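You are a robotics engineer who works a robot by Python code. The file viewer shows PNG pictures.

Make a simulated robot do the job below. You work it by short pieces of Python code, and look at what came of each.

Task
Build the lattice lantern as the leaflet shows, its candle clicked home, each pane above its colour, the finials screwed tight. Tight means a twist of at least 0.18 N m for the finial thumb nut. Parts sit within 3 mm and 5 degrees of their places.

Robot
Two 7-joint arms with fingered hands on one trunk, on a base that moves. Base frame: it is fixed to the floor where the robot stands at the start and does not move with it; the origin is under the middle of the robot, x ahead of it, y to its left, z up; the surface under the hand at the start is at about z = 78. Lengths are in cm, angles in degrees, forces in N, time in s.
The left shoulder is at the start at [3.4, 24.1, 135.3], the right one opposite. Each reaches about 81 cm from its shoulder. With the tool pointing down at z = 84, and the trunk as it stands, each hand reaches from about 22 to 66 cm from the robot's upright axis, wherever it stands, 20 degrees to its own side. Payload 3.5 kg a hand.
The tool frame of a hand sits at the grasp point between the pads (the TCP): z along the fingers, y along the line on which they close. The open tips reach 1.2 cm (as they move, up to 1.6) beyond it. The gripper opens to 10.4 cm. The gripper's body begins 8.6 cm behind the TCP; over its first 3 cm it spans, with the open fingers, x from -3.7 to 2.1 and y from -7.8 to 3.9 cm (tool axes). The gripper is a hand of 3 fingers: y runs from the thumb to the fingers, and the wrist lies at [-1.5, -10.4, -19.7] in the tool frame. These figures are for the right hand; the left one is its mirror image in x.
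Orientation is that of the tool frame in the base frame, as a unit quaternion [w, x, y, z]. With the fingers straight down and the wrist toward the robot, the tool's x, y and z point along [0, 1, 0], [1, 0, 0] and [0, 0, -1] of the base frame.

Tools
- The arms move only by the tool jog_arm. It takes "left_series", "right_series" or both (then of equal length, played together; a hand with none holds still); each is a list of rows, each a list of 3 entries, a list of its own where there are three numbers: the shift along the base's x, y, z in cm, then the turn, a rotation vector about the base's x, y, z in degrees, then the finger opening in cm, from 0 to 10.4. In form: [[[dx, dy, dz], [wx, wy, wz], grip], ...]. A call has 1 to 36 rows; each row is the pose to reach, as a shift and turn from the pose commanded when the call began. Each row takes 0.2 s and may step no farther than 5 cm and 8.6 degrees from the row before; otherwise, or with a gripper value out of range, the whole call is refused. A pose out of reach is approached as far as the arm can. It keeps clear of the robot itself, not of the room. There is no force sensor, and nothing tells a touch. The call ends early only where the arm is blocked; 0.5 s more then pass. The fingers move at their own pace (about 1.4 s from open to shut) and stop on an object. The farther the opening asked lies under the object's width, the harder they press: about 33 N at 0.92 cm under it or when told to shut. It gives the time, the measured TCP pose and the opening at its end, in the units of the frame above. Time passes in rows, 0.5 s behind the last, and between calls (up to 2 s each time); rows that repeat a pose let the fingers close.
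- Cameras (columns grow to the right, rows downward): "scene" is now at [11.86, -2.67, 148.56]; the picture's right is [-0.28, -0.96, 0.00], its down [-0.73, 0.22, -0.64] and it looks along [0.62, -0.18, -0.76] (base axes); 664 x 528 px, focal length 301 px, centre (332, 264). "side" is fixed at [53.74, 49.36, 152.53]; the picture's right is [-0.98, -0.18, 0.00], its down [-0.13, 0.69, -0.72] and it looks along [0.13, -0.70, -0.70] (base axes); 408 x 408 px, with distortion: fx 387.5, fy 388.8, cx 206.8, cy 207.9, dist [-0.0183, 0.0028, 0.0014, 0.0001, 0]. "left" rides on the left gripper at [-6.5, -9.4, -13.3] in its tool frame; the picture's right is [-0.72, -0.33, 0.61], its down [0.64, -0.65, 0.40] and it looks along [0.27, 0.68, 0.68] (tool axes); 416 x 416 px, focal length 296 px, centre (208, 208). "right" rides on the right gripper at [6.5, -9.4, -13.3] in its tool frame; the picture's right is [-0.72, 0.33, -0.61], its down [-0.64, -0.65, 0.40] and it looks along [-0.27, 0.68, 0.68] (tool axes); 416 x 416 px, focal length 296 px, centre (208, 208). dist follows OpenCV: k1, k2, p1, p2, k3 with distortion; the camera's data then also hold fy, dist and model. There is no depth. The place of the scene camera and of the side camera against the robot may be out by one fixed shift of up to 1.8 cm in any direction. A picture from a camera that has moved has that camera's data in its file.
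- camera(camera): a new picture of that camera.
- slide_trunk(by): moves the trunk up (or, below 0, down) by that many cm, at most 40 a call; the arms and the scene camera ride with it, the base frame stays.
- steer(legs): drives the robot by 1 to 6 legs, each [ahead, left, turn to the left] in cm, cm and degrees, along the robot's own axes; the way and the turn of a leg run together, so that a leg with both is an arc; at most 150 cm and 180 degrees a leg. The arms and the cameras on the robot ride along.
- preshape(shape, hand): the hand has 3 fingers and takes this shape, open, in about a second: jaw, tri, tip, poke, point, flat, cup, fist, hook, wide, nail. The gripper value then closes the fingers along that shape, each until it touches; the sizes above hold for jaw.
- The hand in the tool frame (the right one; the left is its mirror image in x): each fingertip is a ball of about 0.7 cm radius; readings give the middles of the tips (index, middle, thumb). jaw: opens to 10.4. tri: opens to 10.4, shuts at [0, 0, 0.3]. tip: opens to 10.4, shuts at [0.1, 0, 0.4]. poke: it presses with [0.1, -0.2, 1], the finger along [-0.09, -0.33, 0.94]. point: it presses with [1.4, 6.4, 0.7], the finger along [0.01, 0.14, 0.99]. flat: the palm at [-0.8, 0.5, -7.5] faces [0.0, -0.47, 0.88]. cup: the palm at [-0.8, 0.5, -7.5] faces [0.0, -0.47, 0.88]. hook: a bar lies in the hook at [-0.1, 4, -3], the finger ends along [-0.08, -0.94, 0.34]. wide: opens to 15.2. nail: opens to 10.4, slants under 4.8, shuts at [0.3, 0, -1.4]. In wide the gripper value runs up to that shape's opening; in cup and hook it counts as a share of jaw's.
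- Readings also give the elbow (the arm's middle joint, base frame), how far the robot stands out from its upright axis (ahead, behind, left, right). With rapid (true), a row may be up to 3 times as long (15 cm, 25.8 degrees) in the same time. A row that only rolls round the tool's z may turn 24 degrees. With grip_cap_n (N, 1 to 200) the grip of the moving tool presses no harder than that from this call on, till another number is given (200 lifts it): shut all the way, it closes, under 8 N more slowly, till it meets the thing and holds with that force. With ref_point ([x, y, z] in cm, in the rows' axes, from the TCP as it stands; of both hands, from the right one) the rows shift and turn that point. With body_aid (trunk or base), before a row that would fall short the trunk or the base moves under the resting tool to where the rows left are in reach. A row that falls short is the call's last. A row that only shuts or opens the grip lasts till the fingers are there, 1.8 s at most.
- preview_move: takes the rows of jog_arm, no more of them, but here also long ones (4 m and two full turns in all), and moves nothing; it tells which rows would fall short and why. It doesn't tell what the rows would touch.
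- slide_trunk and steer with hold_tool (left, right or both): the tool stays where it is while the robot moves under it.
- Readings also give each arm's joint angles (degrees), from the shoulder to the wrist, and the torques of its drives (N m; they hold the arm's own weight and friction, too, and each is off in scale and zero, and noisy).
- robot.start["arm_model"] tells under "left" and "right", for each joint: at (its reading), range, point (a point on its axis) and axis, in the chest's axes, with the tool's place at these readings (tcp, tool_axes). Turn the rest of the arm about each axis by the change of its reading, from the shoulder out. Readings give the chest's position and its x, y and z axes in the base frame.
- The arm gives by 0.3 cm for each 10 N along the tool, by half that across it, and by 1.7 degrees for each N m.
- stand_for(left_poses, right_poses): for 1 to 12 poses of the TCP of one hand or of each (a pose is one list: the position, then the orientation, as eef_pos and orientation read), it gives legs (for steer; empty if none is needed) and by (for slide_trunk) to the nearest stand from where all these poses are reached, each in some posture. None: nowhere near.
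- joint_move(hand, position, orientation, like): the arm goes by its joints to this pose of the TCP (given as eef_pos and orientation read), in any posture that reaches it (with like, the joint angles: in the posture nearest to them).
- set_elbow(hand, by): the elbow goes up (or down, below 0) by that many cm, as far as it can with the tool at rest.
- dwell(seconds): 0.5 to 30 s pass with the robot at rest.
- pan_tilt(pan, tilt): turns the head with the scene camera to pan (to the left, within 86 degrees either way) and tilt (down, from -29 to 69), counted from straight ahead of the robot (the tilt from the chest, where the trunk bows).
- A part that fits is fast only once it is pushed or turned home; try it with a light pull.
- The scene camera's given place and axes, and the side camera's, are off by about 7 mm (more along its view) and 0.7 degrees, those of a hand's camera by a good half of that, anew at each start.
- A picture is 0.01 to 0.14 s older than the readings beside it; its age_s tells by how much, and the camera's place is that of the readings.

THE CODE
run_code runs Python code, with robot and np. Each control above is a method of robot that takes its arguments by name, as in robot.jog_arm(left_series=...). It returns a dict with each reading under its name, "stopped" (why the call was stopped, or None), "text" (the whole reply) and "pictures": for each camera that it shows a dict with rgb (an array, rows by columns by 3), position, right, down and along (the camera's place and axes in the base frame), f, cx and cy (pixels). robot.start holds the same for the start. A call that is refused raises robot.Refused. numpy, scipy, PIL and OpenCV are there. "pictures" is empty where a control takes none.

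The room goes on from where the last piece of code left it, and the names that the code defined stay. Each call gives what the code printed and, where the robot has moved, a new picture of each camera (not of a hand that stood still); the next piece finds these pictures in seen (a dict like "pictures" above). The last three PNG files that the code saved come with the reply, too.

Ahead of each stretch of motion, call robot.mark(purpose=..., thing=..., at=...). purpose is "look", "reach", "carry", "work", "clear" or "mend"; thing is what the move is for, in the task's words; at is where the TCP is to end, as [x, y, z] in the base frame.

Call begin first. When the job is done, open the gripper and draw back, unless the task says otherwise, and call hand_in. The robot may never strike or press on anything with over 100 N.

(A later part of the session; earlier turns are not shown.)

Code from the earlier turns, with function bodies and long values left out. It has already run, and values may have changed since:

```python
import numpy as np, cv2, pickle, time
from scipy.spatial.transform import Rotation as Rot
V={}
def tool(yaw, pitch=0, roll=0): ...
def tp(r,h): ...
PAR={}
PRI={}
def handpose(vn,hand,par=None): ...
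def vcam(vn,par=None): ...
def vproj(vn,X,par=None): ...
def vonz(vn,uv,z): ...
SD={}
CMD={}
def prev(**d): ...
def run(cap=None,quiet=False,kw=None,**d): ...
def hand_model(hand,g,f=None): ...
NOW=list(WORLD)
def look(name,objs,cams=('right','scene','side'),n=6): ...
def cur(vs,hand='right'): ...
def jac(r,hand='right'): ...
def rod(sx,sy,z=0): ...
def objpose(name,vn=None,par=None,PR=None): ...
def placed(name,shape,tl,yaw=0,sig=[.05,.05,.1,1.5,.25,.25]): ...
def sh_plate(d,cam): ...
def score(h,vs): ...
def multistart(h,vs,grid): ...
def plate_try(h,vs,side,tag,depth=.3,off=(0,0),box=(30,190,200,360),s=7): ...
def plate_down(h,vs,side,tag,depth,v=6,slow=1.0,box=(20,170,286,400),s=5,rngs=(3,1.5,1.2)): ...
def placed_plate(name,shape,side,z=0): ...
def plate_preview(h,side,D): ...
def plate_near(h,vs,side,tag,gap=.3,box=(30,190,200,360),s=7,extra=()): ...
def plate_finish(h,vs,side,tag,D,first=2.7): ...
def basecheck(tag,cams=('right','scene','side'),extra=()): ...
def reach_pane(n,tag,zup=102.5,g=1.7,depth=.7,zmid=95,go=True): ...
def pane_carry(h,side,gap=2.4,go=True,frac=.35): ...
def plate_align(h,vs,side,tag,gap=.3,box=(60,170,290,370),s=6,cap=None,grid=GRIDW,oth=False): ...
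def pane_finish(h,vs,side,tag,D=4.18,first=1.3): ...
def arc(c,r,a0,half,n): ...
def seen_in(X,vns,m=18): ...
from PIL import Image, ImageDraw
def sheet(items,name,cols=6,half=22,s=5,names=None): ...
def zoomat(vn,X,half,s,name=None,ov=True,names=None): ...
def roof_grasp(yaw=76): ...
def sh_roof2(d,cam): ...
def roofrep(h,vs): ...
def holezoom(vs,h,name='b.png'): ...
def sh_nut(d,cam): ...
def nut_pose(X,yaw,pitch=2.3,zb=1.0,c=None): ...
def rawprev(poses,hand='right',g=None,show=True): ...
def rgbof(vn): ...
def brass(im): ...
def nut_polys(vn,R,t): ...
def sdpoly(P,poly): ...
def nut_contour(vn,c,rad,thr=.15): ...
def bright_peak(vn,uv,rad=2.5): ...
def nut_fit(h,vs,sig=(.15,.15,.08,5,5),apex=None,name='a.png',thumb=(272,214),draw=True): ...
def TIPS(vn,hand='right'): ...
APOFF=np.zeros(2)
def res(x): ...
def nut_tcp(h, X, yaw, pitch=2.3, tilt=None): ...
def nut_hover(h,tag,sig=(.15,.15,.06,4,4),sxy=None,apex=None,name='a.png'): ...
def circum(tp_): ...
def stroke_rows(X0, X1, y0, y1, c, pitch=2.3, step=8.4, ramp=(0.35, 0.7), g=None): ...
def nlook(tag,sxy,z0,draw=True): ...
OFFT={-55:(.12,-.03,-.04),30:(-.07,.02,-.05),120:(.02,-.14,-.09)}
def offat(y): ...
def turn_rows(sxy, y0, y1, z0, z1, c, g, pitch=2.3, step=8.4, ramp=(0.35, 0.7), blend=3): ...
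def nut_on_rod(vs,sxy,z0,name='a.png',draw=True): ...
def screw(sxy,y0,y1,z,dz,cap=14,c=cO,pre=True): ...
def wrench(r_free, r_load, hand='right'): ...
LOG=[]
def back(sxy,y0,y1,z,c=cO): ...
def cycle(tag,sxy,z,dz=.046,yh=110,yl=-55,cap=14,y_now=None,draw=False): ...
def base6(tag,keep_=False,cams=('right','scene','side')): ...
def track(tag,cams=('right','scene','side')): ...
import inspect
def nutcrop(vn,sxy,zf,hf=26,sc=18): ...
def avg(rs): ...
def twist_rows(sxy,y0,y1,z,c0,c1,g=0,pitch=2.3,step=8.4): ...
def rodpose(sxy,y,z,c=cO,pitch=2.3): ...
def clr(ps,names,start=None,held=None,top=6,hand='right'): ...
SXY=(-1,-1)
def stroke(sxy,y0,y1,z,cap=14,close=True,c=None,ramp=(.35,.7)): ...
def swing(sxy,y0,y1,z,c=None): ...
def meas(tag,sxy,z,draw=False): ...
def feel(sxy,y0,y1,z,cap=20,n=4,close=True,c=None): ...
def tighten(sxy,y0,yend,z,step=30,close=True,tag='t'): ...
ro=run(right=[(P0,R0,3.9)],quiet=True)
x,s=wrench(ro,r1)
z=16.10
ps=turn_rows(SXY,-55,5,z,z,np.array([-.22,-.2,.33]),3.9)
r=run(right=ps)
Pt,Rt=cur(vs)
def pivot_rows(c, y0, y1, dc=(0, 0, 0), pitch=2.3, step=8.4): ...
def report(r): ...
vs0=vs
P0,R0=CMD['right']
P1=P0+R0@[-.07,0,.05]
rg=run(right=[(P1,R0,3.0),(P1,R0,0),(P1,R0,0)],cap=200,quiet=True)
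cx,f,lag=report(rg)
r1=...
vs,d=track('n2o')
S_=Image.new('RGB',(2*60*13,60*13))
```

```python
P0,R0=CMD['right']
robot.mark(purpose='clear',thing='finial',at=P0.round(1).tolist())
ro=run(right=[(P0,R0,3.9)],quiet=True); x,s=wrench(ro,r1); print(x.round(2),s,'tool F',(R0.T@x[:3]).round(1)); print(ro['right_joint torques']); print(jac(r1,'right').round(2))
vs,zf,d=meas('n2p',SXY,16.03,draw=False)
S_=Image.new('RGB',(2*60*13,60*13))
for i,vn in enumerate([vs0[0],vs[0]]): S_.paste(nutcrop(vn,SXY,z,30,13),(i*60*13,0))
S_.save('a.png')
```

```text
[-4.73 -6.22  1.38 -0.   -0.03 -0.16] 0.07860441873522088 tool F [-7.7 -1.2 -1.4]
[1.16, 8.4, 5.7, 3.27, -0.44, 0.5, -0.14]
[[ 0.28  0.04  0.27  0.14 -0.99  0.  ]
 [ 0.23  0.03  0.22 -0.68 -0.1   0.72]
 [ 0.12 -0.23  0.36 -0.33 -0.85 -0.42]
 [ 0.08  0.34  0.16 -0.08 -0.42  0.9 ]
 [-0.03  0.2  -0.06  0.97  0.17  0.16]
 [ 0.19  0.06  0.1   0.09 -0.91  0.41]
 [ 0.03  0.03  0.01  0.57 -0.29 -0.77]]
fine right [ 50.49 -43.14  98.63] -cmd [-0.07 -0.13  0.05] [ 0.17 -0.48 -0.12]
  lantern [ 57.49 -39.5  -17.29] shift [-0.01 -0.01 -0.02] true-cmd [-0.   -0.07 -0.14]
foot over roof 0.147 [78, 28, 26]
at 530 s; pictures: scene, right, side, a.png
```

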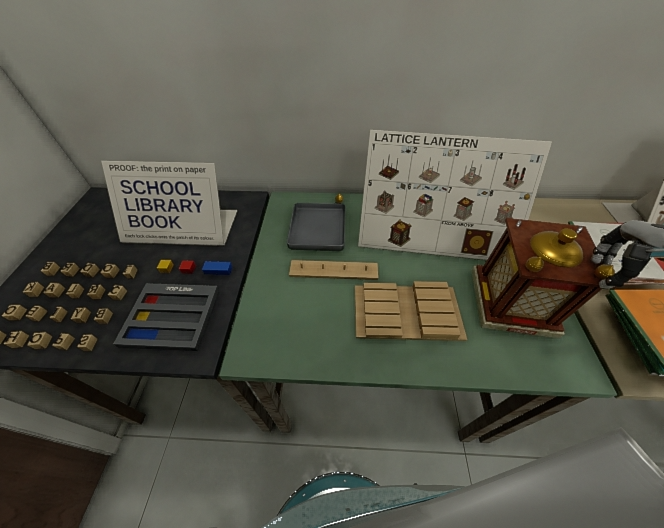

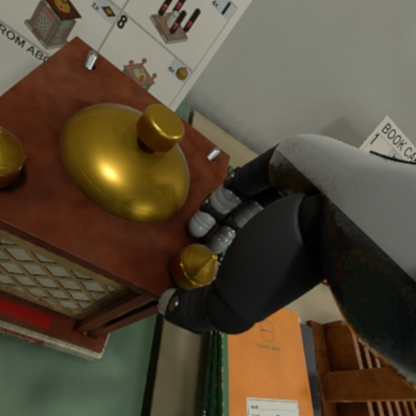

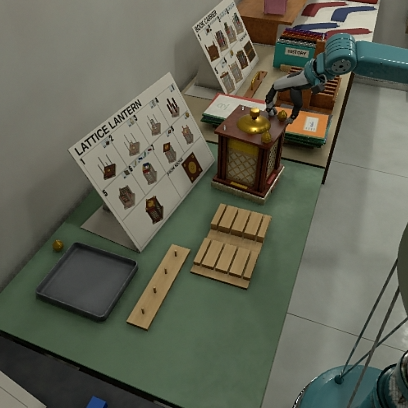

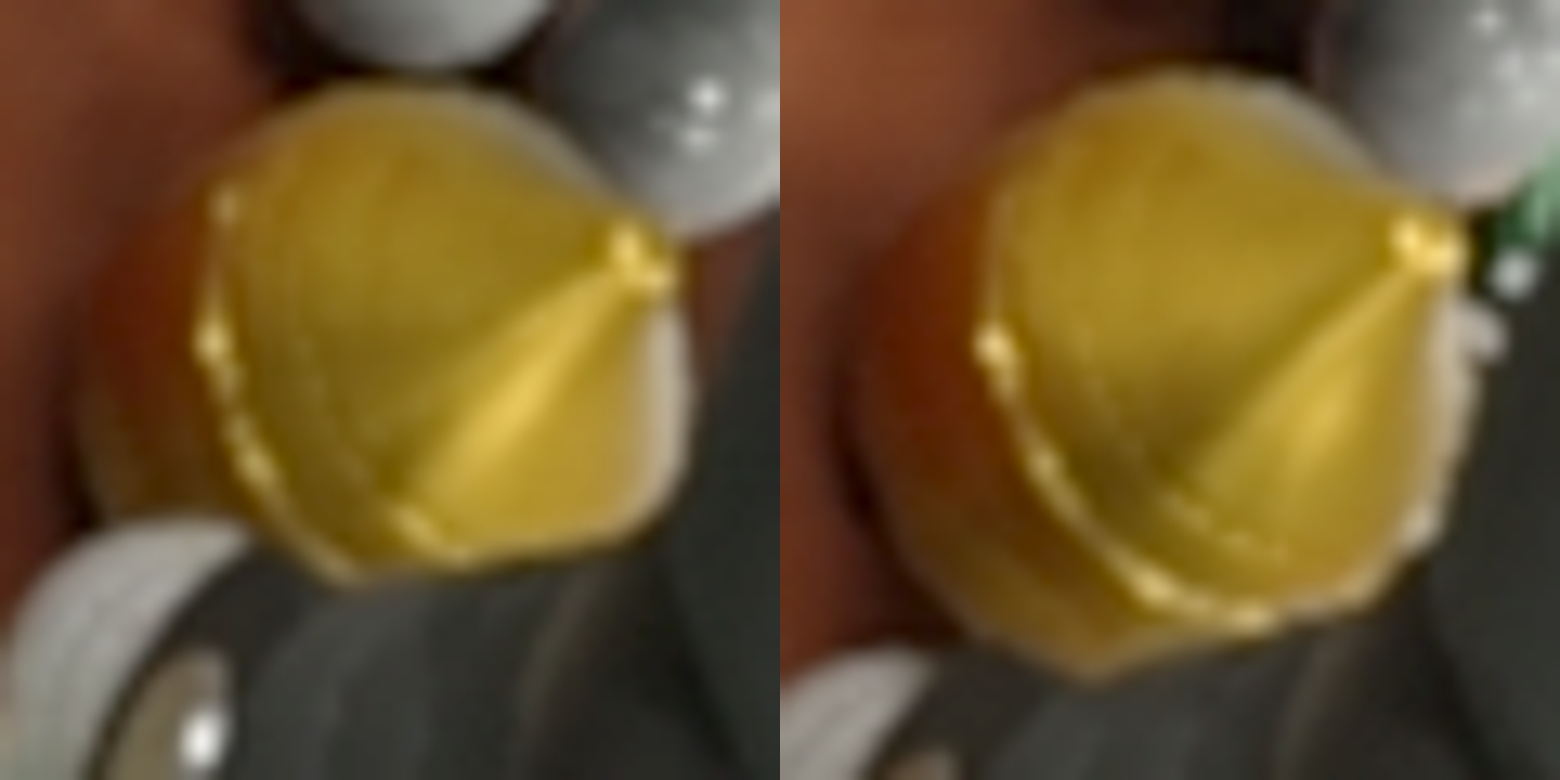

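```python
E=[e for e in LOG if isinstance(e,dict) and e['time']>275]
TL=np.array([e['left_joint torques'] for e in E]); print('left noise',(np.diff(TL,axis=0).std(0)/2**.5).round(3))
qp=None
for e in E:
    q=np.array(e['right_joint angles']); P,R=tp(e,'right'); J=jac(e,'right'); tau=np.array(e['right_joint torques'])
    # moment about the wrist centre from the three wrist drives, in tool axes
    A=J[4:,3:]; M=R.T@np.linalg.solve(A,tau[4:]); dq=q-qp if qp is not None else q*0; qp=q
    print('%.1f yaw%5.0f w%.1f thumb%5.2f cx%5.2f tau567'%(e['time'],np.degrees(np.arctan2(R[1,1],R[0,1])),e['right_width'],e['right_fingertips'][2][0],circum(e['right_fingertips'])[0][0]),tau[4:],'dq',dq[4:].round(0),'q6 %.0f'%q[5],'M',M.round(2))
```

```text
0.07 -0.2 ]
314.2 yaw  110 w2.0 thumb 0.01 cx-0.31 tau567 [ 0.26  0.31 -0.19] dq [ 0. -0.  0.] q6 72 M [-0.45 -0.1  -0.16]
318.9 yaw  -55 w1.7 thumb 0.06 cx-0.25 tau567 [ 0.09 -1.49 -0.29] dq [  60. -152.   77.] q6 -79 M [-0.75 -1.21  0.55]
320.5 yaw  -55 w3.9 thumb 0.10 cx-0.12 tau567 [-0.67 -0.29 -0.14] dq [ 0.  0. -0.] q6 -79 M [-0.7   0.03 -0.2 ]
325.4 yaw  110 w3.1 thumb-0.02 cx-0.49 tau567 [ 0.44  0.61 -0.09] dq [-60. 152. -76.] q6 73 M [-0.77  0.06 -0.16]
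327.0 yaw  110 w1.7 thumb-0.03 cx-0.22 tau567 [ 0.17  0.02 -0.19] dq [0. 0. 0.] q6 73 M [-0.19 -0.23 -0.07]
331.7 yaw  -55 w1.6 thumb-0.03 cx-0.31 tau567 [ 0.35 -1.27 -0.34] dq [  60. -151.   77.] q6 -78 M [-0.41 -1.22  0.5 ]
332.9 yaw  -55 w3.9 thumb 0.05 cx 0.28 tau567 [-0.62 -0.22 -0.16] dq [-0. -0.  0.] q6 -78 M [-0.61  0.05 -0.24]
337.8 yaw  110 w3.3 thumb 0.04 cx-0.16 tau567 [ 0.49  0.68 -0.19] dq [-60. 151. -78.] q6 72 M [-0.88 -0.01 -0.23]
339.5 yaw  110 w1.9 thumb 0.00 cx-0.30 tau567 [ 0.32  0.13 -0.2 ] dq [0. 0. 0.] q6 72 M [-0.39 -0.25 -0.06]
344.3 yaw  -55 w1.8 thumb 0.02 cx-0.20 tau567 [-0.62 -1.16 -0.16] dq [  60. -151.   77.] q6 -79 M [-1.17 -0.56  0.23]
345.6 yaw  -55 w3.8 thumb-0.02 cx-0.54 tau567 [-0.64 -0.27 -0.14] dq [0. 0. 0.] q6 -78 M [-0.66  0.04 -0.2 ]
350.5 yaw  110 w3.2 thumb-0.04 cx-0.21 tau567 [ 0.37  0.39 -0.1 ] dq [-61. 152. -77.] q6 73 M [-0.57 -0.04 -0.09]
352.0 yaw  110 w1.8 thumb-0.03 cx-0.29 tau567 [ 0.14  0.34 -0.17] dq [ 0. -0.  0.] q6 73 M [-0.37  0.   -0.21]
356.7 yaw  -55 w1.6 thumb 0.14 cx-0.43 tau567 [ 0.26 -1.44 -0.31] dq [  60. -152.   77.] q6 -79 M [-0.6  -1.27  0.56]
358.2 yaw  -55 w3.8 thumb 0.04 cx-0.26 tau567 [-0.63 -0.27 -0.16] dq [-0.  0. -0.] q6 -79 M [-0.65  0.02 -0.21]
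362.8 yaw  110 w3.4 thumb-0.03 cx-0.11 tau567 [ 0.42  0.49 -0.2 ] dq [-61. 151. -77.] q6 73 M [-0.7  -0.08 -0.19]
364.3 yaw  110 w1.8 thumb-0.04 cx-0.30 tau567 [ 0.17  0.29 -0.21] dq [ 0. -0.  0.] q6 72 M [-0.37 -0.08 -0.2 ]
369.2 yaw  -55 w1.7 thumb-0.10 cx-0.41 tau567 [-0.33 -0.6  -0.13] dq [  62. -152.   77.] q6 -79 M [-0.6  -0.32  0.08]
370.6 yaw  -55 w3.8 thumb 0.04 cx-0.29 tau567 [-0.63 -0.27 -0.13] dq [0. 0. 0.] q6 -79 M [-0.66  0.04 -0.19]
375.5 yaw  110 w3.4 thumb 0.01 cx-0.22 tau567 [ 0.29  0.37 -0.12] dq [-60. 152. -78.] q6 73 M [-0.5  -0.03 -0.12]
377.0 yaw  110 w1.8 thumb 0.01 cx-0.29 tau567 [ 0.35  0.4  -0.19] dq [ 0. -0.  0.] q6 73 M [-0.58 -0.1  -0.16]
381.9 yaw  -55 w1.2 thumb 0.28 cx-0.70 tau567 [ 0.2  -1.87 -0.4 ] dq [  59. -151.   78.] q6 -79 M [-0.86 -1.59  0.7 ]
383.6 yaw  -55 w4.0 thumb 0.05 cx-0.18 tau567 [-0.73 -0.37 -0.13] dq [ 0. -0.  0.] q6 -79 M [-0.8   0.02 -0.18]
385.9 yaw    5 w3.4 thumb-0.03 cx-0.28 tau567 [-0.23 -0.02 -0.12] dq [-28.  61. -30.] q6 -18 M [-0.37 -0.06 -0.11]
387.6 yaw    5 w1.7 thumb 0.07 cx-0.22 tau567 [-0.24 -0.29 -0.27] dq [ 0. -0.  0.] q6 -18 M [ 0.02 -0.4  -0.04]
388.9 yaw  -15 w1.4 thumb-0.52 cx-0.31 tau567 [-0.32 -1.55 -0.23] dq [  9. -21.   8.] q6 -40 M [-0.59 -1.3   0.69]
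389.4 yaw  -15 w1.4 thumb-0.48 cx-0.33 tau567 [-0.26 -1.28 -0.25] dq [0. 0. 0.] q6 -40 M [-0.41 -1.12  0.53]
389.9 yaw  -15 w1.4 thumb-0.23 cx-0.33 tau567 [-0.23 -1.19 -0.18] dq [0. 0. 0.] q6 -40 M [-0.42 -1.01  0.53]
391.2 yaw  -15 w3.5 thumb-0.15 cx-0.10 tau567 [-0.47 -0.05 -0.15] dq [ 0. -0.  0.] q6 -40 M [-0.55 -0.02 -0.17]
391.7 yaw  -15 w3.5 thumb-0.07 cx-0.28 tau567 [-0.51 -0.05 -0.15] dq [0. 0. 0.] q6 -40 M [-0.61 -0.01 -0.18]
393.2 yaw  -15 w1.7 thumb 0.01 cx-0.25 tau567 [-0.75 -0.75 -0.23] dq [0. 0. 0.] q6 -40 M [-1.05 -0.55  0.12]
394.6 yaw  -47 w1.2 thumb-0.79 cx-0.72 tau567 [-0.51 -2.44 -0.18] dq [  8. -49.  -4.] q6 -89 M [-0.94 -1.95  1.24]
396.4 yaw  -48 w4.0 thumb-0.04 cx-0.54 tau567 [-0.76 -0.04 -0.16] dq [ 0. -1.  1.] q6 -89 M [-0.75 -0.01 -0.19]
396.9 yaw  -48 w4.1 thumb-0.04 cx-0.54 tau567 [-0.79 -0.01 -0.18] dq [0. 0. 0.] q6 -89 M [-0.78  0.   -0.23]
401.6 yaw   62 w4.1 thumb-0.04 cx-0.54 tau567 [ 0.39 -0.16 -0.11] dq [  65.    9. -210.] q6 -80 M [-0.44 -0.06 -0.1 ]
403.5 yaw   62 w1.9 thumb-0.06 cx-0.06 tau567 [ 0.46 -0.27 -0.17] dq [-0.  0. -0.] q6 -80 M [-0.56 -0.03 -0.19]
406.2 yaw  112 w1.8 thumb 0.04 cx-0.14 tau567 [ 0.2  -0.47 -0.11] dq [ 47. -13. -27.] q6 -94 M [-0.48  0.08 -0.19]
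407.0 yaw  112 w1.8 thumb 0.04 cx-0.14 tau567 [ 0.36 -0.43 -0.18] dq [0. 1. 0.] q6 -92 M [-0.55 -0.08 -0.17]
408.0 yaw  112 w1.8 thumb 0.04 cx-0.14 tau567 [ 0.37 -0.58 -0.16] dq [ 2.  1. -2.] q6 -92 M [-0.68 -0.01 -0.2 ]
412.8 yaw  -55 w1.7 thumb 0.04 cx-0.14 tau567 [-0.69  0.63 -0.13] dq [-119.    3.  211.] q6 -89 M [-0.84  0.24 -0.34]
414.2 yaw  -55 w3.7 thumb-0.02 cx-0.42 tau567 [-0.71  0.2  -0.14] dq [ 0.  0. -0.] q6 -89 M [-0.73 -0.1  -0.1 ]
419.1 yaw  110 w3.1 thumb 0.05 cx-0.70 tau567 [ 0.68 -0.9  -0.15] dq [ 122.   -1. -210.] q6 -90 M [-1.12 -0.01 -0.18]
425.7 yaw  -55 w1.6 thumb 0.09 cx-0.27 tau567 [-0.91 -0.9  -0.36] dq [-123.   -0.  208.] q6 -90 M [-0.55 -1.14  0.41]
431.6 yaw  110 w3.3 thumb-0.01 cx-0.33 tau567 [ 0.22 -0.45 -0.12] dq [ 124.    0. -208.] q6 -90 M [-0.48  0.04 -0.18]
437.4 yaw  -55 w1.4 thumb 0.16 cx-0.39 tau567 [-1.32 -0.41 -0.2 ] dq [-124.   -0.  208.] q6 -90 M [-1.1  -0.79  0.34]
443.5 yaw  110 w3.4 thumb 0.00 cx-0.18 tau567 [ 0.2  -0.44 -0.11] dq [ 124.   -0. -208.] q6 -90 M [-0.46  0.05 -0.17]
449.9 yaw  -55 w1.8 thumb 0.06 cx-0.35 tau567 [-1.52 -0.52 -0.24] dq [-123.    0.  208.] q6 -90 M [-1.25 -0.95  0.42]
456.3 yaw  110 w3.5 thumb 0.05 cx-0.40 tau567 [ 0.19 -0.57 -0.2 ] dq [ 123.    0. -207.] q6 -90 M [-0.55  0.07 -0.31]
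462.9 yaw  -55 w1.5 thumb 0.09 cx-0.44 tau567 [-1.05 -1.43 -0.4 ] dq [-123.    0.  207.] q6 -89 M [-0.48 -1.6   0.71]
468.8 yaw  110 w3.3 thumb 0.00 cx-0.27 tau567 [ 0.34 -0.61 -0.1 ] dq [ 124.   -0. -208.] q6 -90 M [-0.68  0.06 -0.17]
475.0 yaw  -55 w1.6 thumb 0.02 cx-0.35 tau567 [-1.28 -1.47 -0.41] dq [-125.    0.  208.] q6 -89 M [-0.67 -1.71  0.77]
480.9 yaw  110 w3.4 thumb 0.01 cx-0.22 tau567 [ 0.43 -0.64 -0.12] dq [ 125.    0. -208.] q6 -89 M [-0.77  0.   -0.16]
486.2 yaw  -55 w1.8 thumb-0.05 cx-0.19 tau567 [-1.43 -0.61 -0.27] dq [-125.    0.  210.] q6 -89 M [-1.15 -0.99  0.41]
492.3 yaw  110 w3.2 thumb 0.05 cx-0.68 tau567 [ 0.5  -0.66 -0.19] dq [ 125.   -0. -210.] q6 -89 M [-0.83 -0.07 -0.19]
498.6 yaw  -55 w1.6 thumb 0.05 cx-0.34 tau567 [-1.04 -1.09 -0.35] dq [-125.    0.  210.] q6 -89 M [-0.62 -1.3   0.54]
504.7 yaw  110 w3.3 thumb-0.03 cx-0.35 tau567 [ 0.56 -0.77 -0.13] dq [ 124.   -0. -210.] q6 -89 M [-0.95 -0.01 -0.16]
507.8 yaw   69 w1.4 thumb-0.05 cx-0.08 tau567 [-0.18  0.2  -0.19] dq [-34.   6.  51.] q6 -83 M [ 0.15 -0.28 -0.03]
509.4 yaw   27 w1.5 thumb 0.06 cx-0.14 tau567 [-0.51  0.56 -0.27] dq [-22.  19.  46.] q6 -64 M [-0.14 -0.72  0.2 ]
511.0 yaw  -14 w1.5 thumb 0.01 cx-0.17 tau567 [-1.08  0.47 -0.25] dq [-41.   3.  62.] q6 -60 M [-0.83 -0.84  0.32]
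512.6 yaw  -55 w1.5 thumb-0.22 cx-0.19 tau567 [-1.45 -0.26 -0.11] dq [-26. -29.  50.] q6 -89 M [-1.28 -0.64  0.35]
516.9 yaw   30 w3.1 thumb-0.01 cx-0.46 tau567 [ 0.93  0.95 -0.16] dq [  68.   24. -116.] q6 -66 M [-1.45 -0.01 -0.19]
518.5 yaw   30 w1.7 thumb 0.06 cx 0.05 tau567 [0.82 0.56 0.  ] dq [-0.  0.  0.] q6 -66 M [-1.03  0.19 -0.15]
519.6 yaw    0 w1.6 thumb 0.06 cx 0.03 tau567 [ 0.5   1.09 -0.01] dq [-26.   8.  43.] q6 -58 M [-1.11  0.44 -0.35]
520.7 yaw  -30 w1.5 thumb-0.45 cx 0.13 tau567 [-0.45  1.39  0.1 ] dq [-29. -12.  43.] q6 -70 M [-1.38  0.48 -0.24]
521.7 yaw  -55 w0.8 thumb-0.35 cx 0.17 tau567 [-0.93  2.44  0.27] dq [-13. -19.  28.] q6 -89 M [-1.73  1.72 -0.96]
523.2 yaw  -55 w4.1 thumb 0.01 cx-0.24 tau567 [-0.71  0.26 -0.17] dq [0. 0. 0.] q6 -89 M [-0.75 -0.1  -0.14]
525.7 yaw    5 w3.3 thumb 0.00 cx-0.64 tau567 [ 0.07  0.83 -0.2 ] dq [ 47.  33. -78.] q6 -56 M [-0.85 -0.04 -0.22]
527.5 yaw    5 w1.1 thumb 0.08 cx-0.38 tau567 [-0.61  0.25 -0.32] dq [0. 0. 0.] q6 -56 M [-0.18 -0.63  0.07]
528.8 yaw  -28 w1.0 thumb-0.79 cx-0.74 tau567 [-1.72 -0.65 -0.28] dq [-32. -11.  49.] q6 -68 M [-0.64 -1.56  0.83]
530.3 yaw  -28 w4.0 thumb 0.02 cx-0.43 tau567 [-0.44  0.5  -0.14] dq [-0. -0. -0.] q6 -68 M [-0.65 -0.08 -0.12]
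at 530 s; pictures: none, as the robot has not moved
```

```python
def twist(e):
    P,R=tp(e,'right'); J=jac(e,'right'); M=R.T@np.linalg.solve(J[4:,3:],np.array(e['right_joint torques'])[4:])-[-.65,-.01,-.175]
    c=circum(e['right_fingertips'])[0]; r_=np.array([1.5+c[0],10.4+c[1],20.0]); return M@r_/20.4, M[1]/.2
for e in E:
    if e['time'] in (388.9,394.6,528.8,498.6): print(e['time'],np.round(twist(e),2))
for vn,sxy,g in [('n1m0_right',(-1,1),(-.22,-.21)),('n1o0_right',(-1,1),(-.25,-.07)),('n2l_right',(-1,-1),(.05,-.07)),('n2n_right',(-1,-1),(-.45,-.18)),('n2p_right',(-1,-1),None)]:
    Pt,Rt=handpose(vn,'right') if False else cur([vn])
    ap=np.ravel(vproj(vn,rod(*sxy,16.05+3.02))); A_=bright_peak(vn,ap+APOFF,4)
    Pn,Rn=Pt,Rt; X=vonz(vn,A_-APOFF,PAR['base'][2]*0+rod(0,0,16.05+3.02)[2]); X=np.array(X); X[2]=rod(0,0,17.05)[2]
    print(vn,'apex px',A_.round(1),'band in tool',(Rt.T@(X-Pt)).round(2),'grip centre',g)
S_=Image.new('RGB',(3*520,2*520))
for i,vn in enumerate(['n1m0_right','n1o0_right','n2l_right','n2n_right','n2p_right']):
    S_.paste(Image.fromarray((np.clip(rgbof(vn)/255*1.3,0,1)**.7*255).astype(np.uint8)).crop((150,205,254,309)).resize((520,520),Image.BICUBIC),((i%3)*520,(i//3)*520))
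S_.save('a.png')
ps=pivot_rows([-.2,-.15,.35],-28,-61); t=prev(right=ps)
```

```text
388.9 [ 0.2  -6.45]
394.6 [ 0.39 -9.72]
498.6 [ 0.07 -6.47]
528.8 [ 0.2  -7.77]
n1m0_right apex px [210.5 256.1] band in tool [-0.02 -0.35  0.29] grip centre (-0.22, -0.21)
n1o0_right apex px [212.6 257. ] band in tool [-0.13 -0.35  0.23] grip centre (-0.25, -0.07)
n2l_right apex px [210.6 252.4] band in tool [ 0.07 -0.16  0.27] grip centre (0.05, -0.07)
n2n_right apex px [212.6 258.4] band in tool [-0.25 -0.29  0.39] grip centre (-0.45, -0.18)
n2p_right apex px [214.7 257.4] band in tool [-0.29 -0.24  0.27] grip centre None
4 rows: every row is in reach
right fingertips at the last pose, as now bent (base frame): [[52.4, -45.3, 98.2], [50.9, -46.1, 98.2], [49.2, -40.8, 98.1]]
at 530 s; pictures: scene, side, a.png
```

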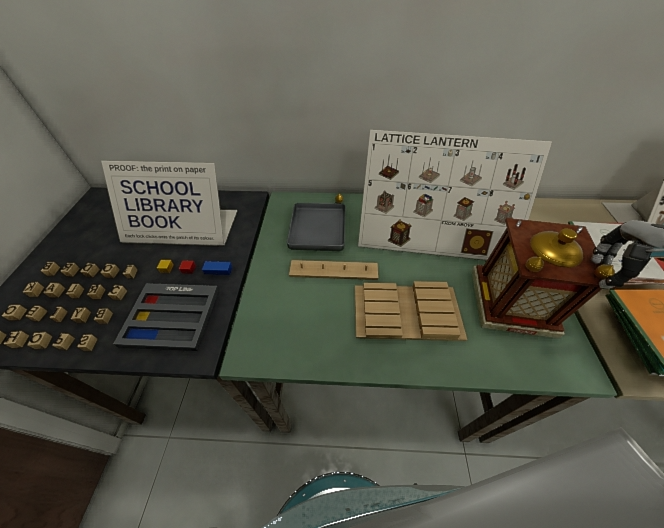

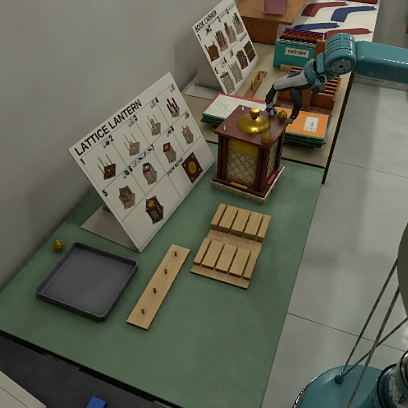

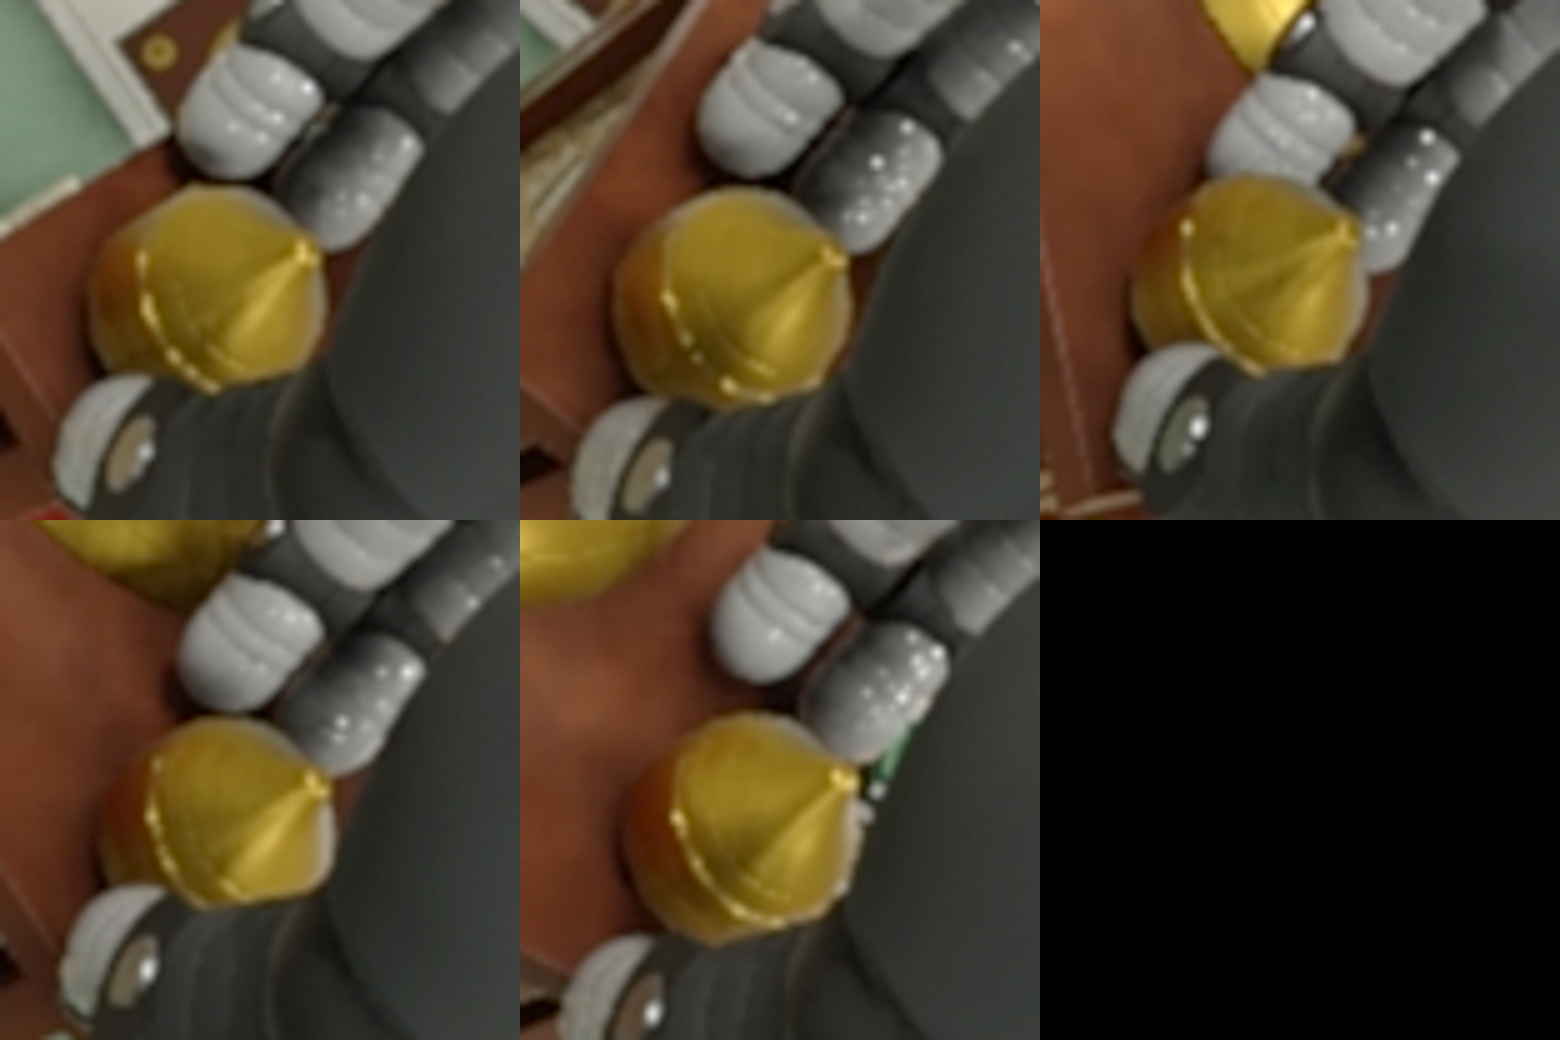

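```python
vs0=vs; P0,R0=CMD['right']; P1=P0+R0@[-.18,.08,.02]
robot.mark(purpose='work',thing='finial',at=P1.round(1).tolist())
rg=run(right=[(P1,R0,3.4),(P1,R0,0),(P1,R0,0)],cap=200,quiet=True); cx,f,lag=report(rg); print(np.round(twist(rg),2))
if -.4<cx[0]<-.08:
    r1=run(right=pivot_rows([-.19,-.1,.33],-28,-61,dc=(-.08,0,0)),quiet=True); report(r1); print('twist, side force',np.round(twist(r1),2))
vs,d=track('n2q')
S_=Image.new('RGB',(2*60*13,60*13))
for i,vn in enumerate([vs0[0],vs[0]]): S_.paste(nutcrop(vn,SXY,z,30,13),(i*60*13,0))
S_.save('a.png')
```

```text
t 532.8 centre [-0.11 -0.24] [[0.32, 1.22, 0.38], [-1.2, 0.82, 0.37], [-0.27, -1.76, 0.13]] lag [-0.26  0.01  0.04] 0.01 [0.41, 7.98, 4.79, 3.61, 0.3, 0.84, -0.06] None
[-0.03  3.09]
  t 534.1 centre [-0.38 -0.37] [[0.58, 0.81, 0.35], [-1.2, 0.91, 0.43], [-1.23, -1.63, 0.12]] lag [-0.06  0.22  0.23] 0.33 [3.53, 10.21, 5.21, 4.09, -0.51, 0.07, 0.05] None
twist, side force [0.25 0.03]
fine right [ 50.55 -43.5   98.45] -cmd [-0.11 -0.22 -0.11] [-0.36 -0.26  0.41]
  lantern [ 57.49 -39.5  -17.29] shift [-0.01 -0.02 -0.02] true-cmd [ 0.02 -0.18 -0.16]
at 534 s; pictures: scene, right, side, a.png
```

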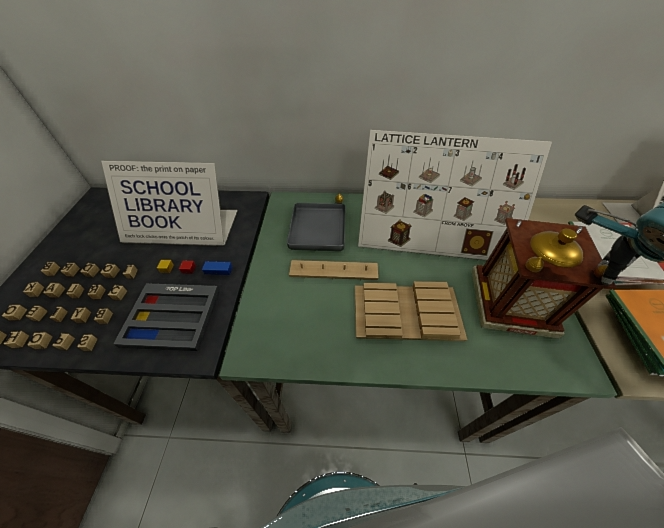

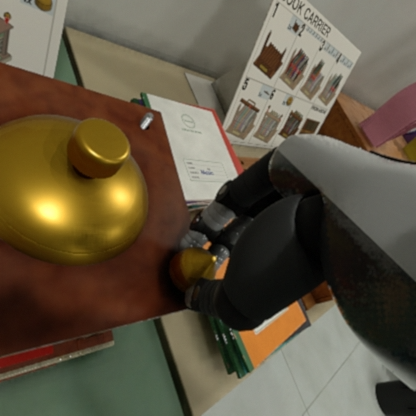

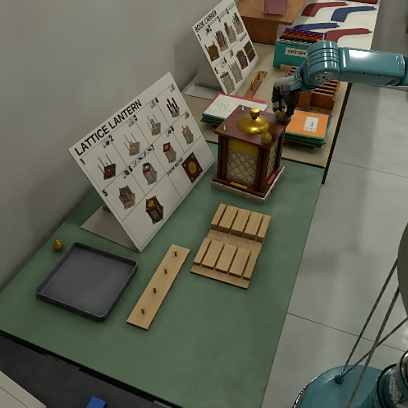

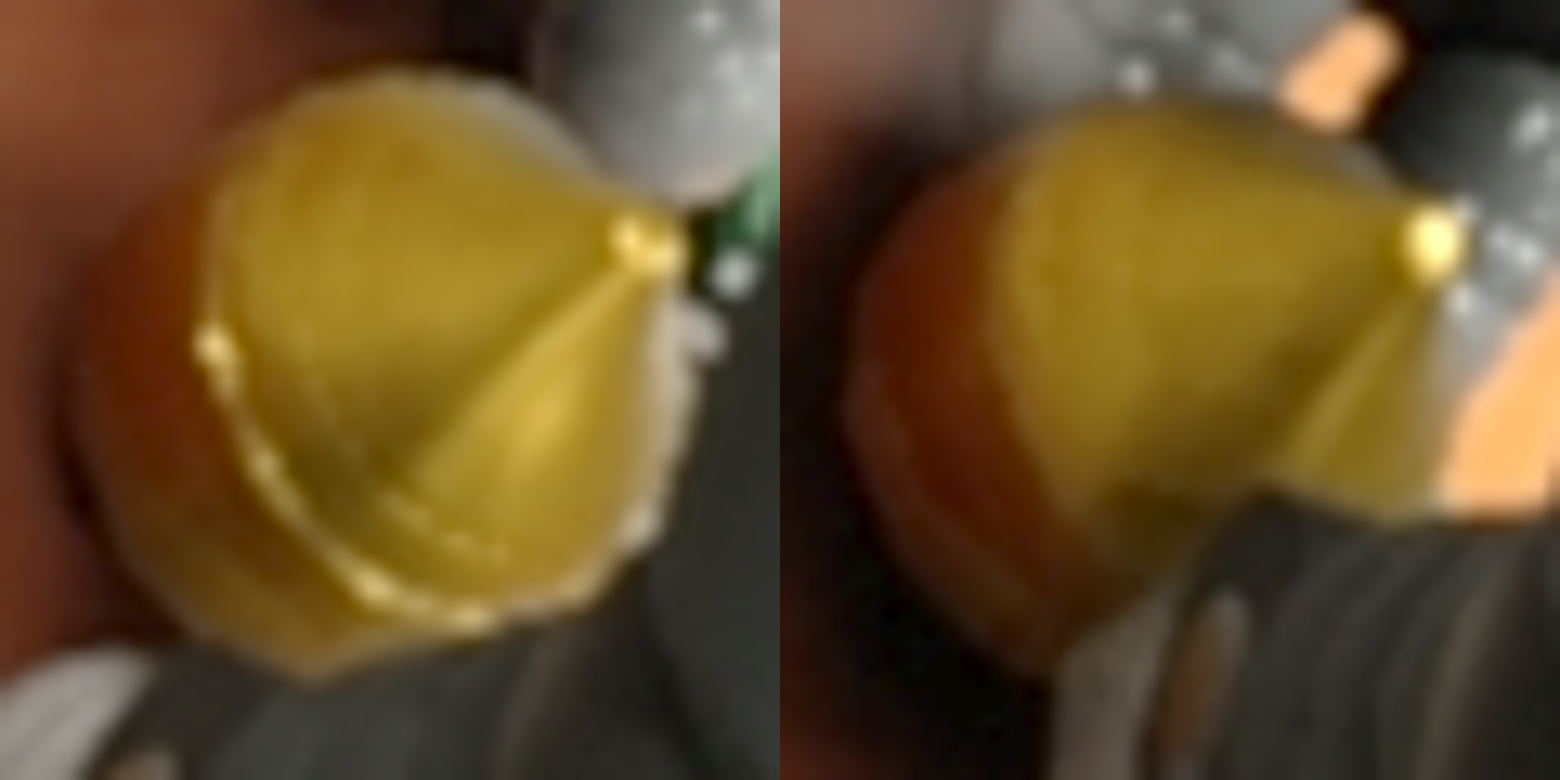

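```python
P0,R0=CMD['right']; P1=P0+R0@[-.33,.0,-.05]
r2=run(right=[(P1,R0,0)],quiet=True); report(r2); print('twist, side force',np.round(twist(r2),2))
P0,R0=CMD['right']
robot.mark(purpose='clear',thing='finial',at=P0.round(1).tolist())
ro=run(right=[(P0,R0,4.2)],quiet=True); report(ro); print('opened',np.round(twist(ro),2)); print(wrench(ro,r1)[0].round(2),wrench(ro,r2)[0].round(2))
vs,zf,d=meas('n2r',SXY,16.03,draw=False)
S_=Image.new('RGB',(2*60*13,60*13))
for i,vn in enumerate([vs0[0],vs[0]]): S_.paste(nutcrop(vn,SXY,z,30,13),(i*60*13,0))
S_.save('a.png')
```

```text
t 534.8 centre [ 0.1  -0.51] [[0.55, 0.97, 0.36], [-0.77, 0.77, 0.36], [-0.71, -1.83, 0.17]] lag [-0.23  0.29  0.18] 0.32 [3.5, 8.71, 4.13, 5.77, 0.82, 2.49, 0.27] None
twist, side force [ 0.01 11.31]
  t 536.3 centre [-0.11 -0.02] [[0.6, 2.89, 0.4], [-1.12, 2.8, 0.46], [-0.11, -3.02, 0.25]] lag [-0.08  0.05  0.12] 0.07 [1.79, 8.95, 5.45, 2.99, -0.72, 0.25, -0.2] None
opened [-0.06 -0.23]
[-1.53  3.47  4.01 -0.03  0.03 -0.35] [ 8.75  8.68 -3.38  0.01 -0.01 -0.14]
fine right [ 50.37 -43.46  98.53] -cmd [ 0.01 -0.03 -0.09] [-0.22 -0.19  0.15]
  lantern [ 57.49 -39.5  -17.29] shift [-0.01  0.   -0.01] true-cmd [ 0.02 -0.08 -0.09]
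foot over roof 0.212 [91, 7, 23]
at 536 s; pictures: scene, right, side, a.png
```

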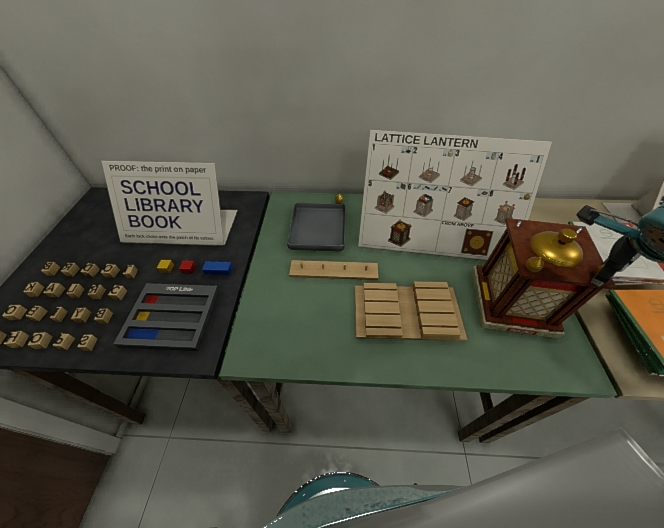

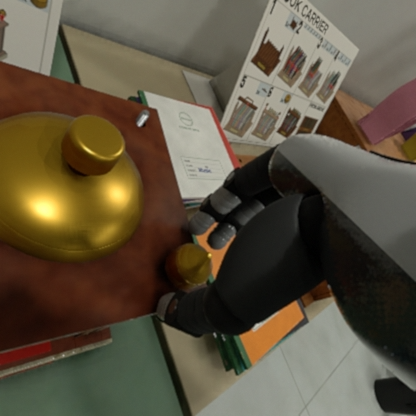

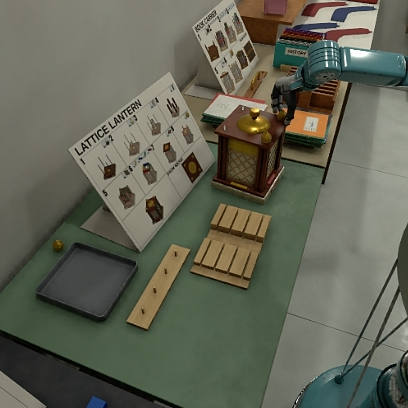

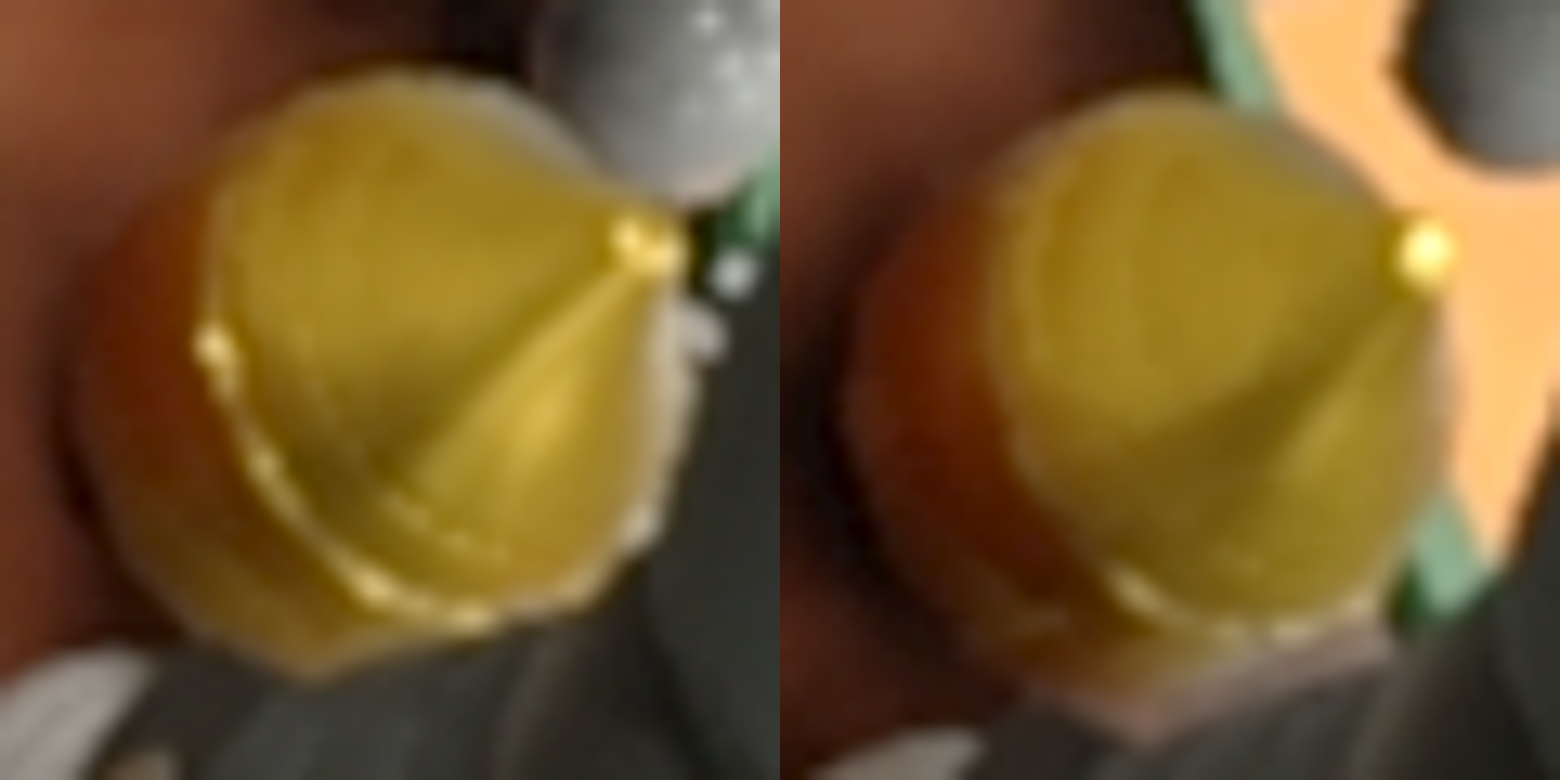

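```python
placed('NB','nut',[-PAR['d_base'][0],-PAR['d_base'][0],16.04],0)
print(robot.start['arm_model']['right'] if False else [ (j['range']) for j in robot.start['arm_model']['right']['joints']] if 'joints' in robot.start['arm_model']['right'] else robot.start['arm_model']['right'])
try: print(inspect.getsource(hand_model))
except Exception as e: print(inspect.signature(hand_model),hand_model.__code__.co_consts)
XC=objpose('nC')[1]; XD=objpose('nD')[1]
for nm,X in (('nC',XC),('nD',XD)):
    for yaw in (-50,-30,-10,10,30,50,70):
        Pg,Rg=nut_pose(X,yaw); print(nm,yaw,end=' '); clr([(Pg,Rg,3.5)],['base','RF'],start=(Pg+[0,0,3],Rg,3.5),top=4)
```

```text
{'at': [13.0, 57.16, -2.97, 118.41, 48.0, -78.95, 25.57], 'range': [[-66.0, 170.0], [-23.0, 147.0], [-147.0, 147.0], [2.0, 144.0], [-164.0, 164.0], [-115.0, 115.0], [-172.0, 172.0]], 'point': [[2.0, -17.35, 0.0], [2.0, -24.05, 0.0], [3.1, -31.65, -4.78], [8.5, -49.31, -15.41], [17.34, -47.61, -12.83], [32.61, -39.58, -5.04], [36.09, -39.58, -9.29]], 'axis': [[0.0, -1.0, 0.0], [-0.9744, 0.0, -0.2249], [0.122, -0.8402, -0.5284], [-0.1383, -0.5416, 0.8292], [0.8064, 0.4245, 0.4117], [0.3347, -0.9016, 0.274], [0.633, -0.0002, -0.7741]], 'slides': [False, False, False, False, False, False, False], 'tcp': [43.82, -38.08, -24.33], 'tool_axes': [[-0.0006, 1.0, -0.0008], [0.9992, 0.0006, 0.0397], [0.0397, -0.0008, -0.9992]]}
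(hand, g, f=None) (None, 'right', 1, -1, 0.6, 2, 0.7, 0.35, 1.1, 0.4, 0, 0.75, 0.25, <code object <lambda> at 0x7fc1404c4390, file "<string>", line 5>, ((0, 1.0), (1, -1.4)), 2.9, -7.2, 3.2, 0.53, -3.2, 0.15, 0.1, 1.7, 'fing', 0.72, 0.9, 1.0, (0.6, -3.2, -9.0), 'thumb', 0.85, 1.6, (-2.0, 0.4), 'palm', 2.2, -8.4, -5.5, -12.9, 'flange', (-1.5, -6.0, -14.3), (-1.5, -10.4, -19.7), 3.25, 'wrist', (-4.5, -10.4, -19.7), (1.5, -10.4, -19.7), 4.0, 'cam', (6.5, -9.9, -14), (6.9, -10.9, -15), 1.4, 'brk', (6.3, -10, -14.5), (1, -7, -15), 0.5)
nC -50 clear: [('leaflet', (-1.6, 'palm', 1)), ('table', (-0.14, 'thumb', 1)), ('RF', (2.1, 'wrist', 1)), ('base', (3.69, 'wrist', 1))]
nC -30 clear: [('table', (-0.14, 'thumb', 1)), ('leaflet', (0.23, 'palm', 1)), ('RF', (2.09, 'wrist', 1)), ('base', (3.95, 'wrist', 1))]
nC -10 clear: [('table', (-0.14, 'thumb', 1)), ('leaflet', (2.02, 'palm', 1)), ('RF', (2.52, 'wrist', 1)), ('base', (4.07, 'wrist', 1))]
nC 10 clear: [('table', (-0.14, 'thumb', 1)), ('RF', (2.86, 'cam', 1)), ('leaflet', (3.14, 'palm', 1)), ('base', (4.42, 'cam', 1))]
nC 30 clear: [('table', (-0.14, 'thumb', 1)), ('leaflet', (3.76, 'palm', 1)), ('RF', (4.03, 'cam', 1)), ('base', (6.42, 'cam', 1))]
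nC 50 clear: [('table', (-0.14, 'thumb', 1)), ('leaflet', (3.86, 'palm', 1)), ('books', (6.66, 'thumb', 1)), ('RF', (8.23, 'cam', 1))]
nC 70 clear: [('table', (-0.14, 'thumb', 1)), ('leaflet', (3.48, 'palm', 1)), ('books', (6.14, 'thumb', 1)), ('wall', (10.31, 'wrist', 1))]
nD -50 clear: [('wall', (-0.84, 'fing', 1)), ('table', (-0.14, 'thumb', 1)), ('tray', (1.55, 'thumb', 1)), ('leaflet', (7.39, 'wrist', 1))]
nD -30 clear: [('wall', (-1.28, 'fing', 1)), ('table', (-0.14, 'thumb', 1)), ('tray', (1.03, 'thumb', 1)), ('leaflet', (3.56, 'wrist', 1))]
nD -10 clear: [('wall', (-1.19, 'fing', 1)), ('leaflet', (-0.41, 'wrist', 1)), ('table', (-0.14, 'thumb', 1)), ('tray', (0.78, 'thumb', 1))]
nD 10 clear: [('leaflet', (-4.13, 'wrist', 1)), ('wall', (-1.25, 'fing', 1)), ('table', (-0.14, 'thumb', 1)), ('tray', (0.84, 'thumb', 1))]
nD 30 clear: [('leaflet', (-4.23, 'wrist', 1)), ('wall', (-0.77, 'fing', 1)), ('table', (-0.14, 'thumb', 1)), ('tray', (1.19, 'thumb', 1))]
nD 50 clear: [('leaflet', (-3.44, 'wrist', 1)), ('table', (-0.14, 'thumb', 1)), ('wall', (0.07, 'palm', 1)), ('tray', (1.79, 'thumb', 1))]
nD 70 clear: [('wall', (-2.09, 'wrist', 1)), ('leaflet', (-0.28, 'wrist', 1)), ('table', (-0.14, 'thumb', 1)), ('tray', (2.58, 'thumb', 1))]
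at 536 s; pictures: none, as the robot has not moved
```

```python
def crop(vn,X,half,s,gain=1.25):
    u,v=np.ravel(vproj(vn,np.array(X,float))); b=(int(u-half),int(v-half),int(u+half),int(v+half))
    return Image.fromarray((np.clip(rgbof(vn)/255*gain,0,1)**.7*255).astype(np.uint8)).crop(b).resize((2*half*s,)*2,Image.BICUBIC)
S_=Image.new('RGB',(1600,800)); S_.paste(crop('n2r_scene',XD,50,8),(0,0)); S_.paste(crop('n2r_side',XD+[0,0,3],50,8),(800,0)); S_.save('a.png')
c=[]
for k in V:
    if k.endswith('_right') or k.endswith('_left'):
        try:
            u,v=np.ravel(vproj(k,XC+[0,0,1])); C0=vcam(k)[1]
            if 10<u<406 and 10<v<406 and np.linalg.norm(C0-XC)<70: c.append((k,int(u),int(v),C0.round(0).tolist()))
        except Exception as e: pass
print(c[-40:]); print(PRI['nC'],PRI['nD'],SD.get('nC'),SD.get('nD'))
```

```text
[('n1f_right', 153, 129, [54.0, -20.0, 112.0]), ('n1f2_right', 153, 129, [54.0, -20.0, 112.0]), ('n1g_right', 153, 128, [54.0, -20.0, 112.0]), ('n1i_right', 152, 128, [54.0, -20.0, 112.0]), ('n1i2_right', 152, 128, [54.0, -20.0, 112.0]), ('n1j0_right', 152, 129, [54.0, -20.0, 112.0]), ('n1j02_right', 152, 129, [54.0, -20.0, 112.0]), ('n1j1_right', 152, 127, [54.0, -20.0, 112.0]), ('n1j12_right', 152, 127, [54.0, -20.0, 112.0]), ('n1j2_right', 153, 128, [54.0, -20.0, 112.0]), ('n1j22_right', 153, 128, [54.0, -20.0, 112.0]), ('n1j3_right', 153, 128, [54.0, -20.0, 112.0]), ('n1j32_right', 153, 128, [54.0, -20.0, 112.0]), ('n1j4_right', 153, 126, [54.0, -20.0, 112.0]), ('n1j42_right', 153, 126, [54.0, -20.0, 112.0]), ('n1j5_right', 153, 128, [54.0, -20.0, 112.0]), ('n1j52_right', 153, 128, [54.0, -20.0, 112.0]), ('n1j6_right', 153, 126, [54.0, -20.0, 112.0]), ('n1j62_right', 153, 126, [54.0, -20.0, 112.0]), ('n1j7_right', 156, 129, [54.0,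 -20.0, 112.0]), ('n1j72_right', 156, 129, [54.0, -20.0, 112.0]), ('n1k_right', 156, 129, [54.0, -20.0, 112.0]), ('n1l_right', 153, 125, [54.0, -20.0, 112.0]), ('n1m0_right', 269, 272, [43.0, -27.0, 112.0]), ('n1n0_right', 242, 217, [46.0, -23.0, 112.0]), ('n1o0_right', 240, 215, [46.0, -23.0, 112.0]), ('n1p0_right', 175, 141, [52.0, -20.0, 112.0]), ('n1q0_right', 171, 139, [52.0, -20.0, 112.0]), ('n2f_right', 81, 102, [49.0, -31.0, 112.0]), ('n2h0_right', 79, 104, [50.0, -31.0, 112.0]), ('n2h1_right', 81, 105, [50.0, -31.0, 112.0]), ('n2h2_right', 83, 105, [50.0, -31.0, 112.0]), ('n2k_right', 81, 100, [50.0, -31.0, 112.0]), ('n2l_right', 267, 288, [38.0, -43.0, 112.0]), ('n2m_right', 80, 96, [49.0, -31.0, 112.0]), ('n2n_right', 233, 219, [40.0, -38.0, 112.0]), ('n2o_right', 169, 151, [44.0, -33.0, 112.0]), ('n2p_right', 166, 147, [44.0, -33.0, 112.0]), ('n2q_right', 58, 94, [51.0, -31.0, 112.0]), ('n2r_right', 55, 92, [51.0, -31.0, 112.0])]
(array([ 79.4, -53.6,   0. ,   0. ,   0. ,   0. ]), array([0.5, 0.5, 0. , 0. , 0. , 0. ])) (array([101.2,  -4.3,   0. ,   0. ,   0. ,   0. ]), array([0.5, 0.5, 0. , 0. , 0. , 0. ])) [0.05 0.04 0.   0.   0.   0.  ] [0.05 0.03 0.   0.   0.   0.  ]
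at 536 s; pictures: a.png
```

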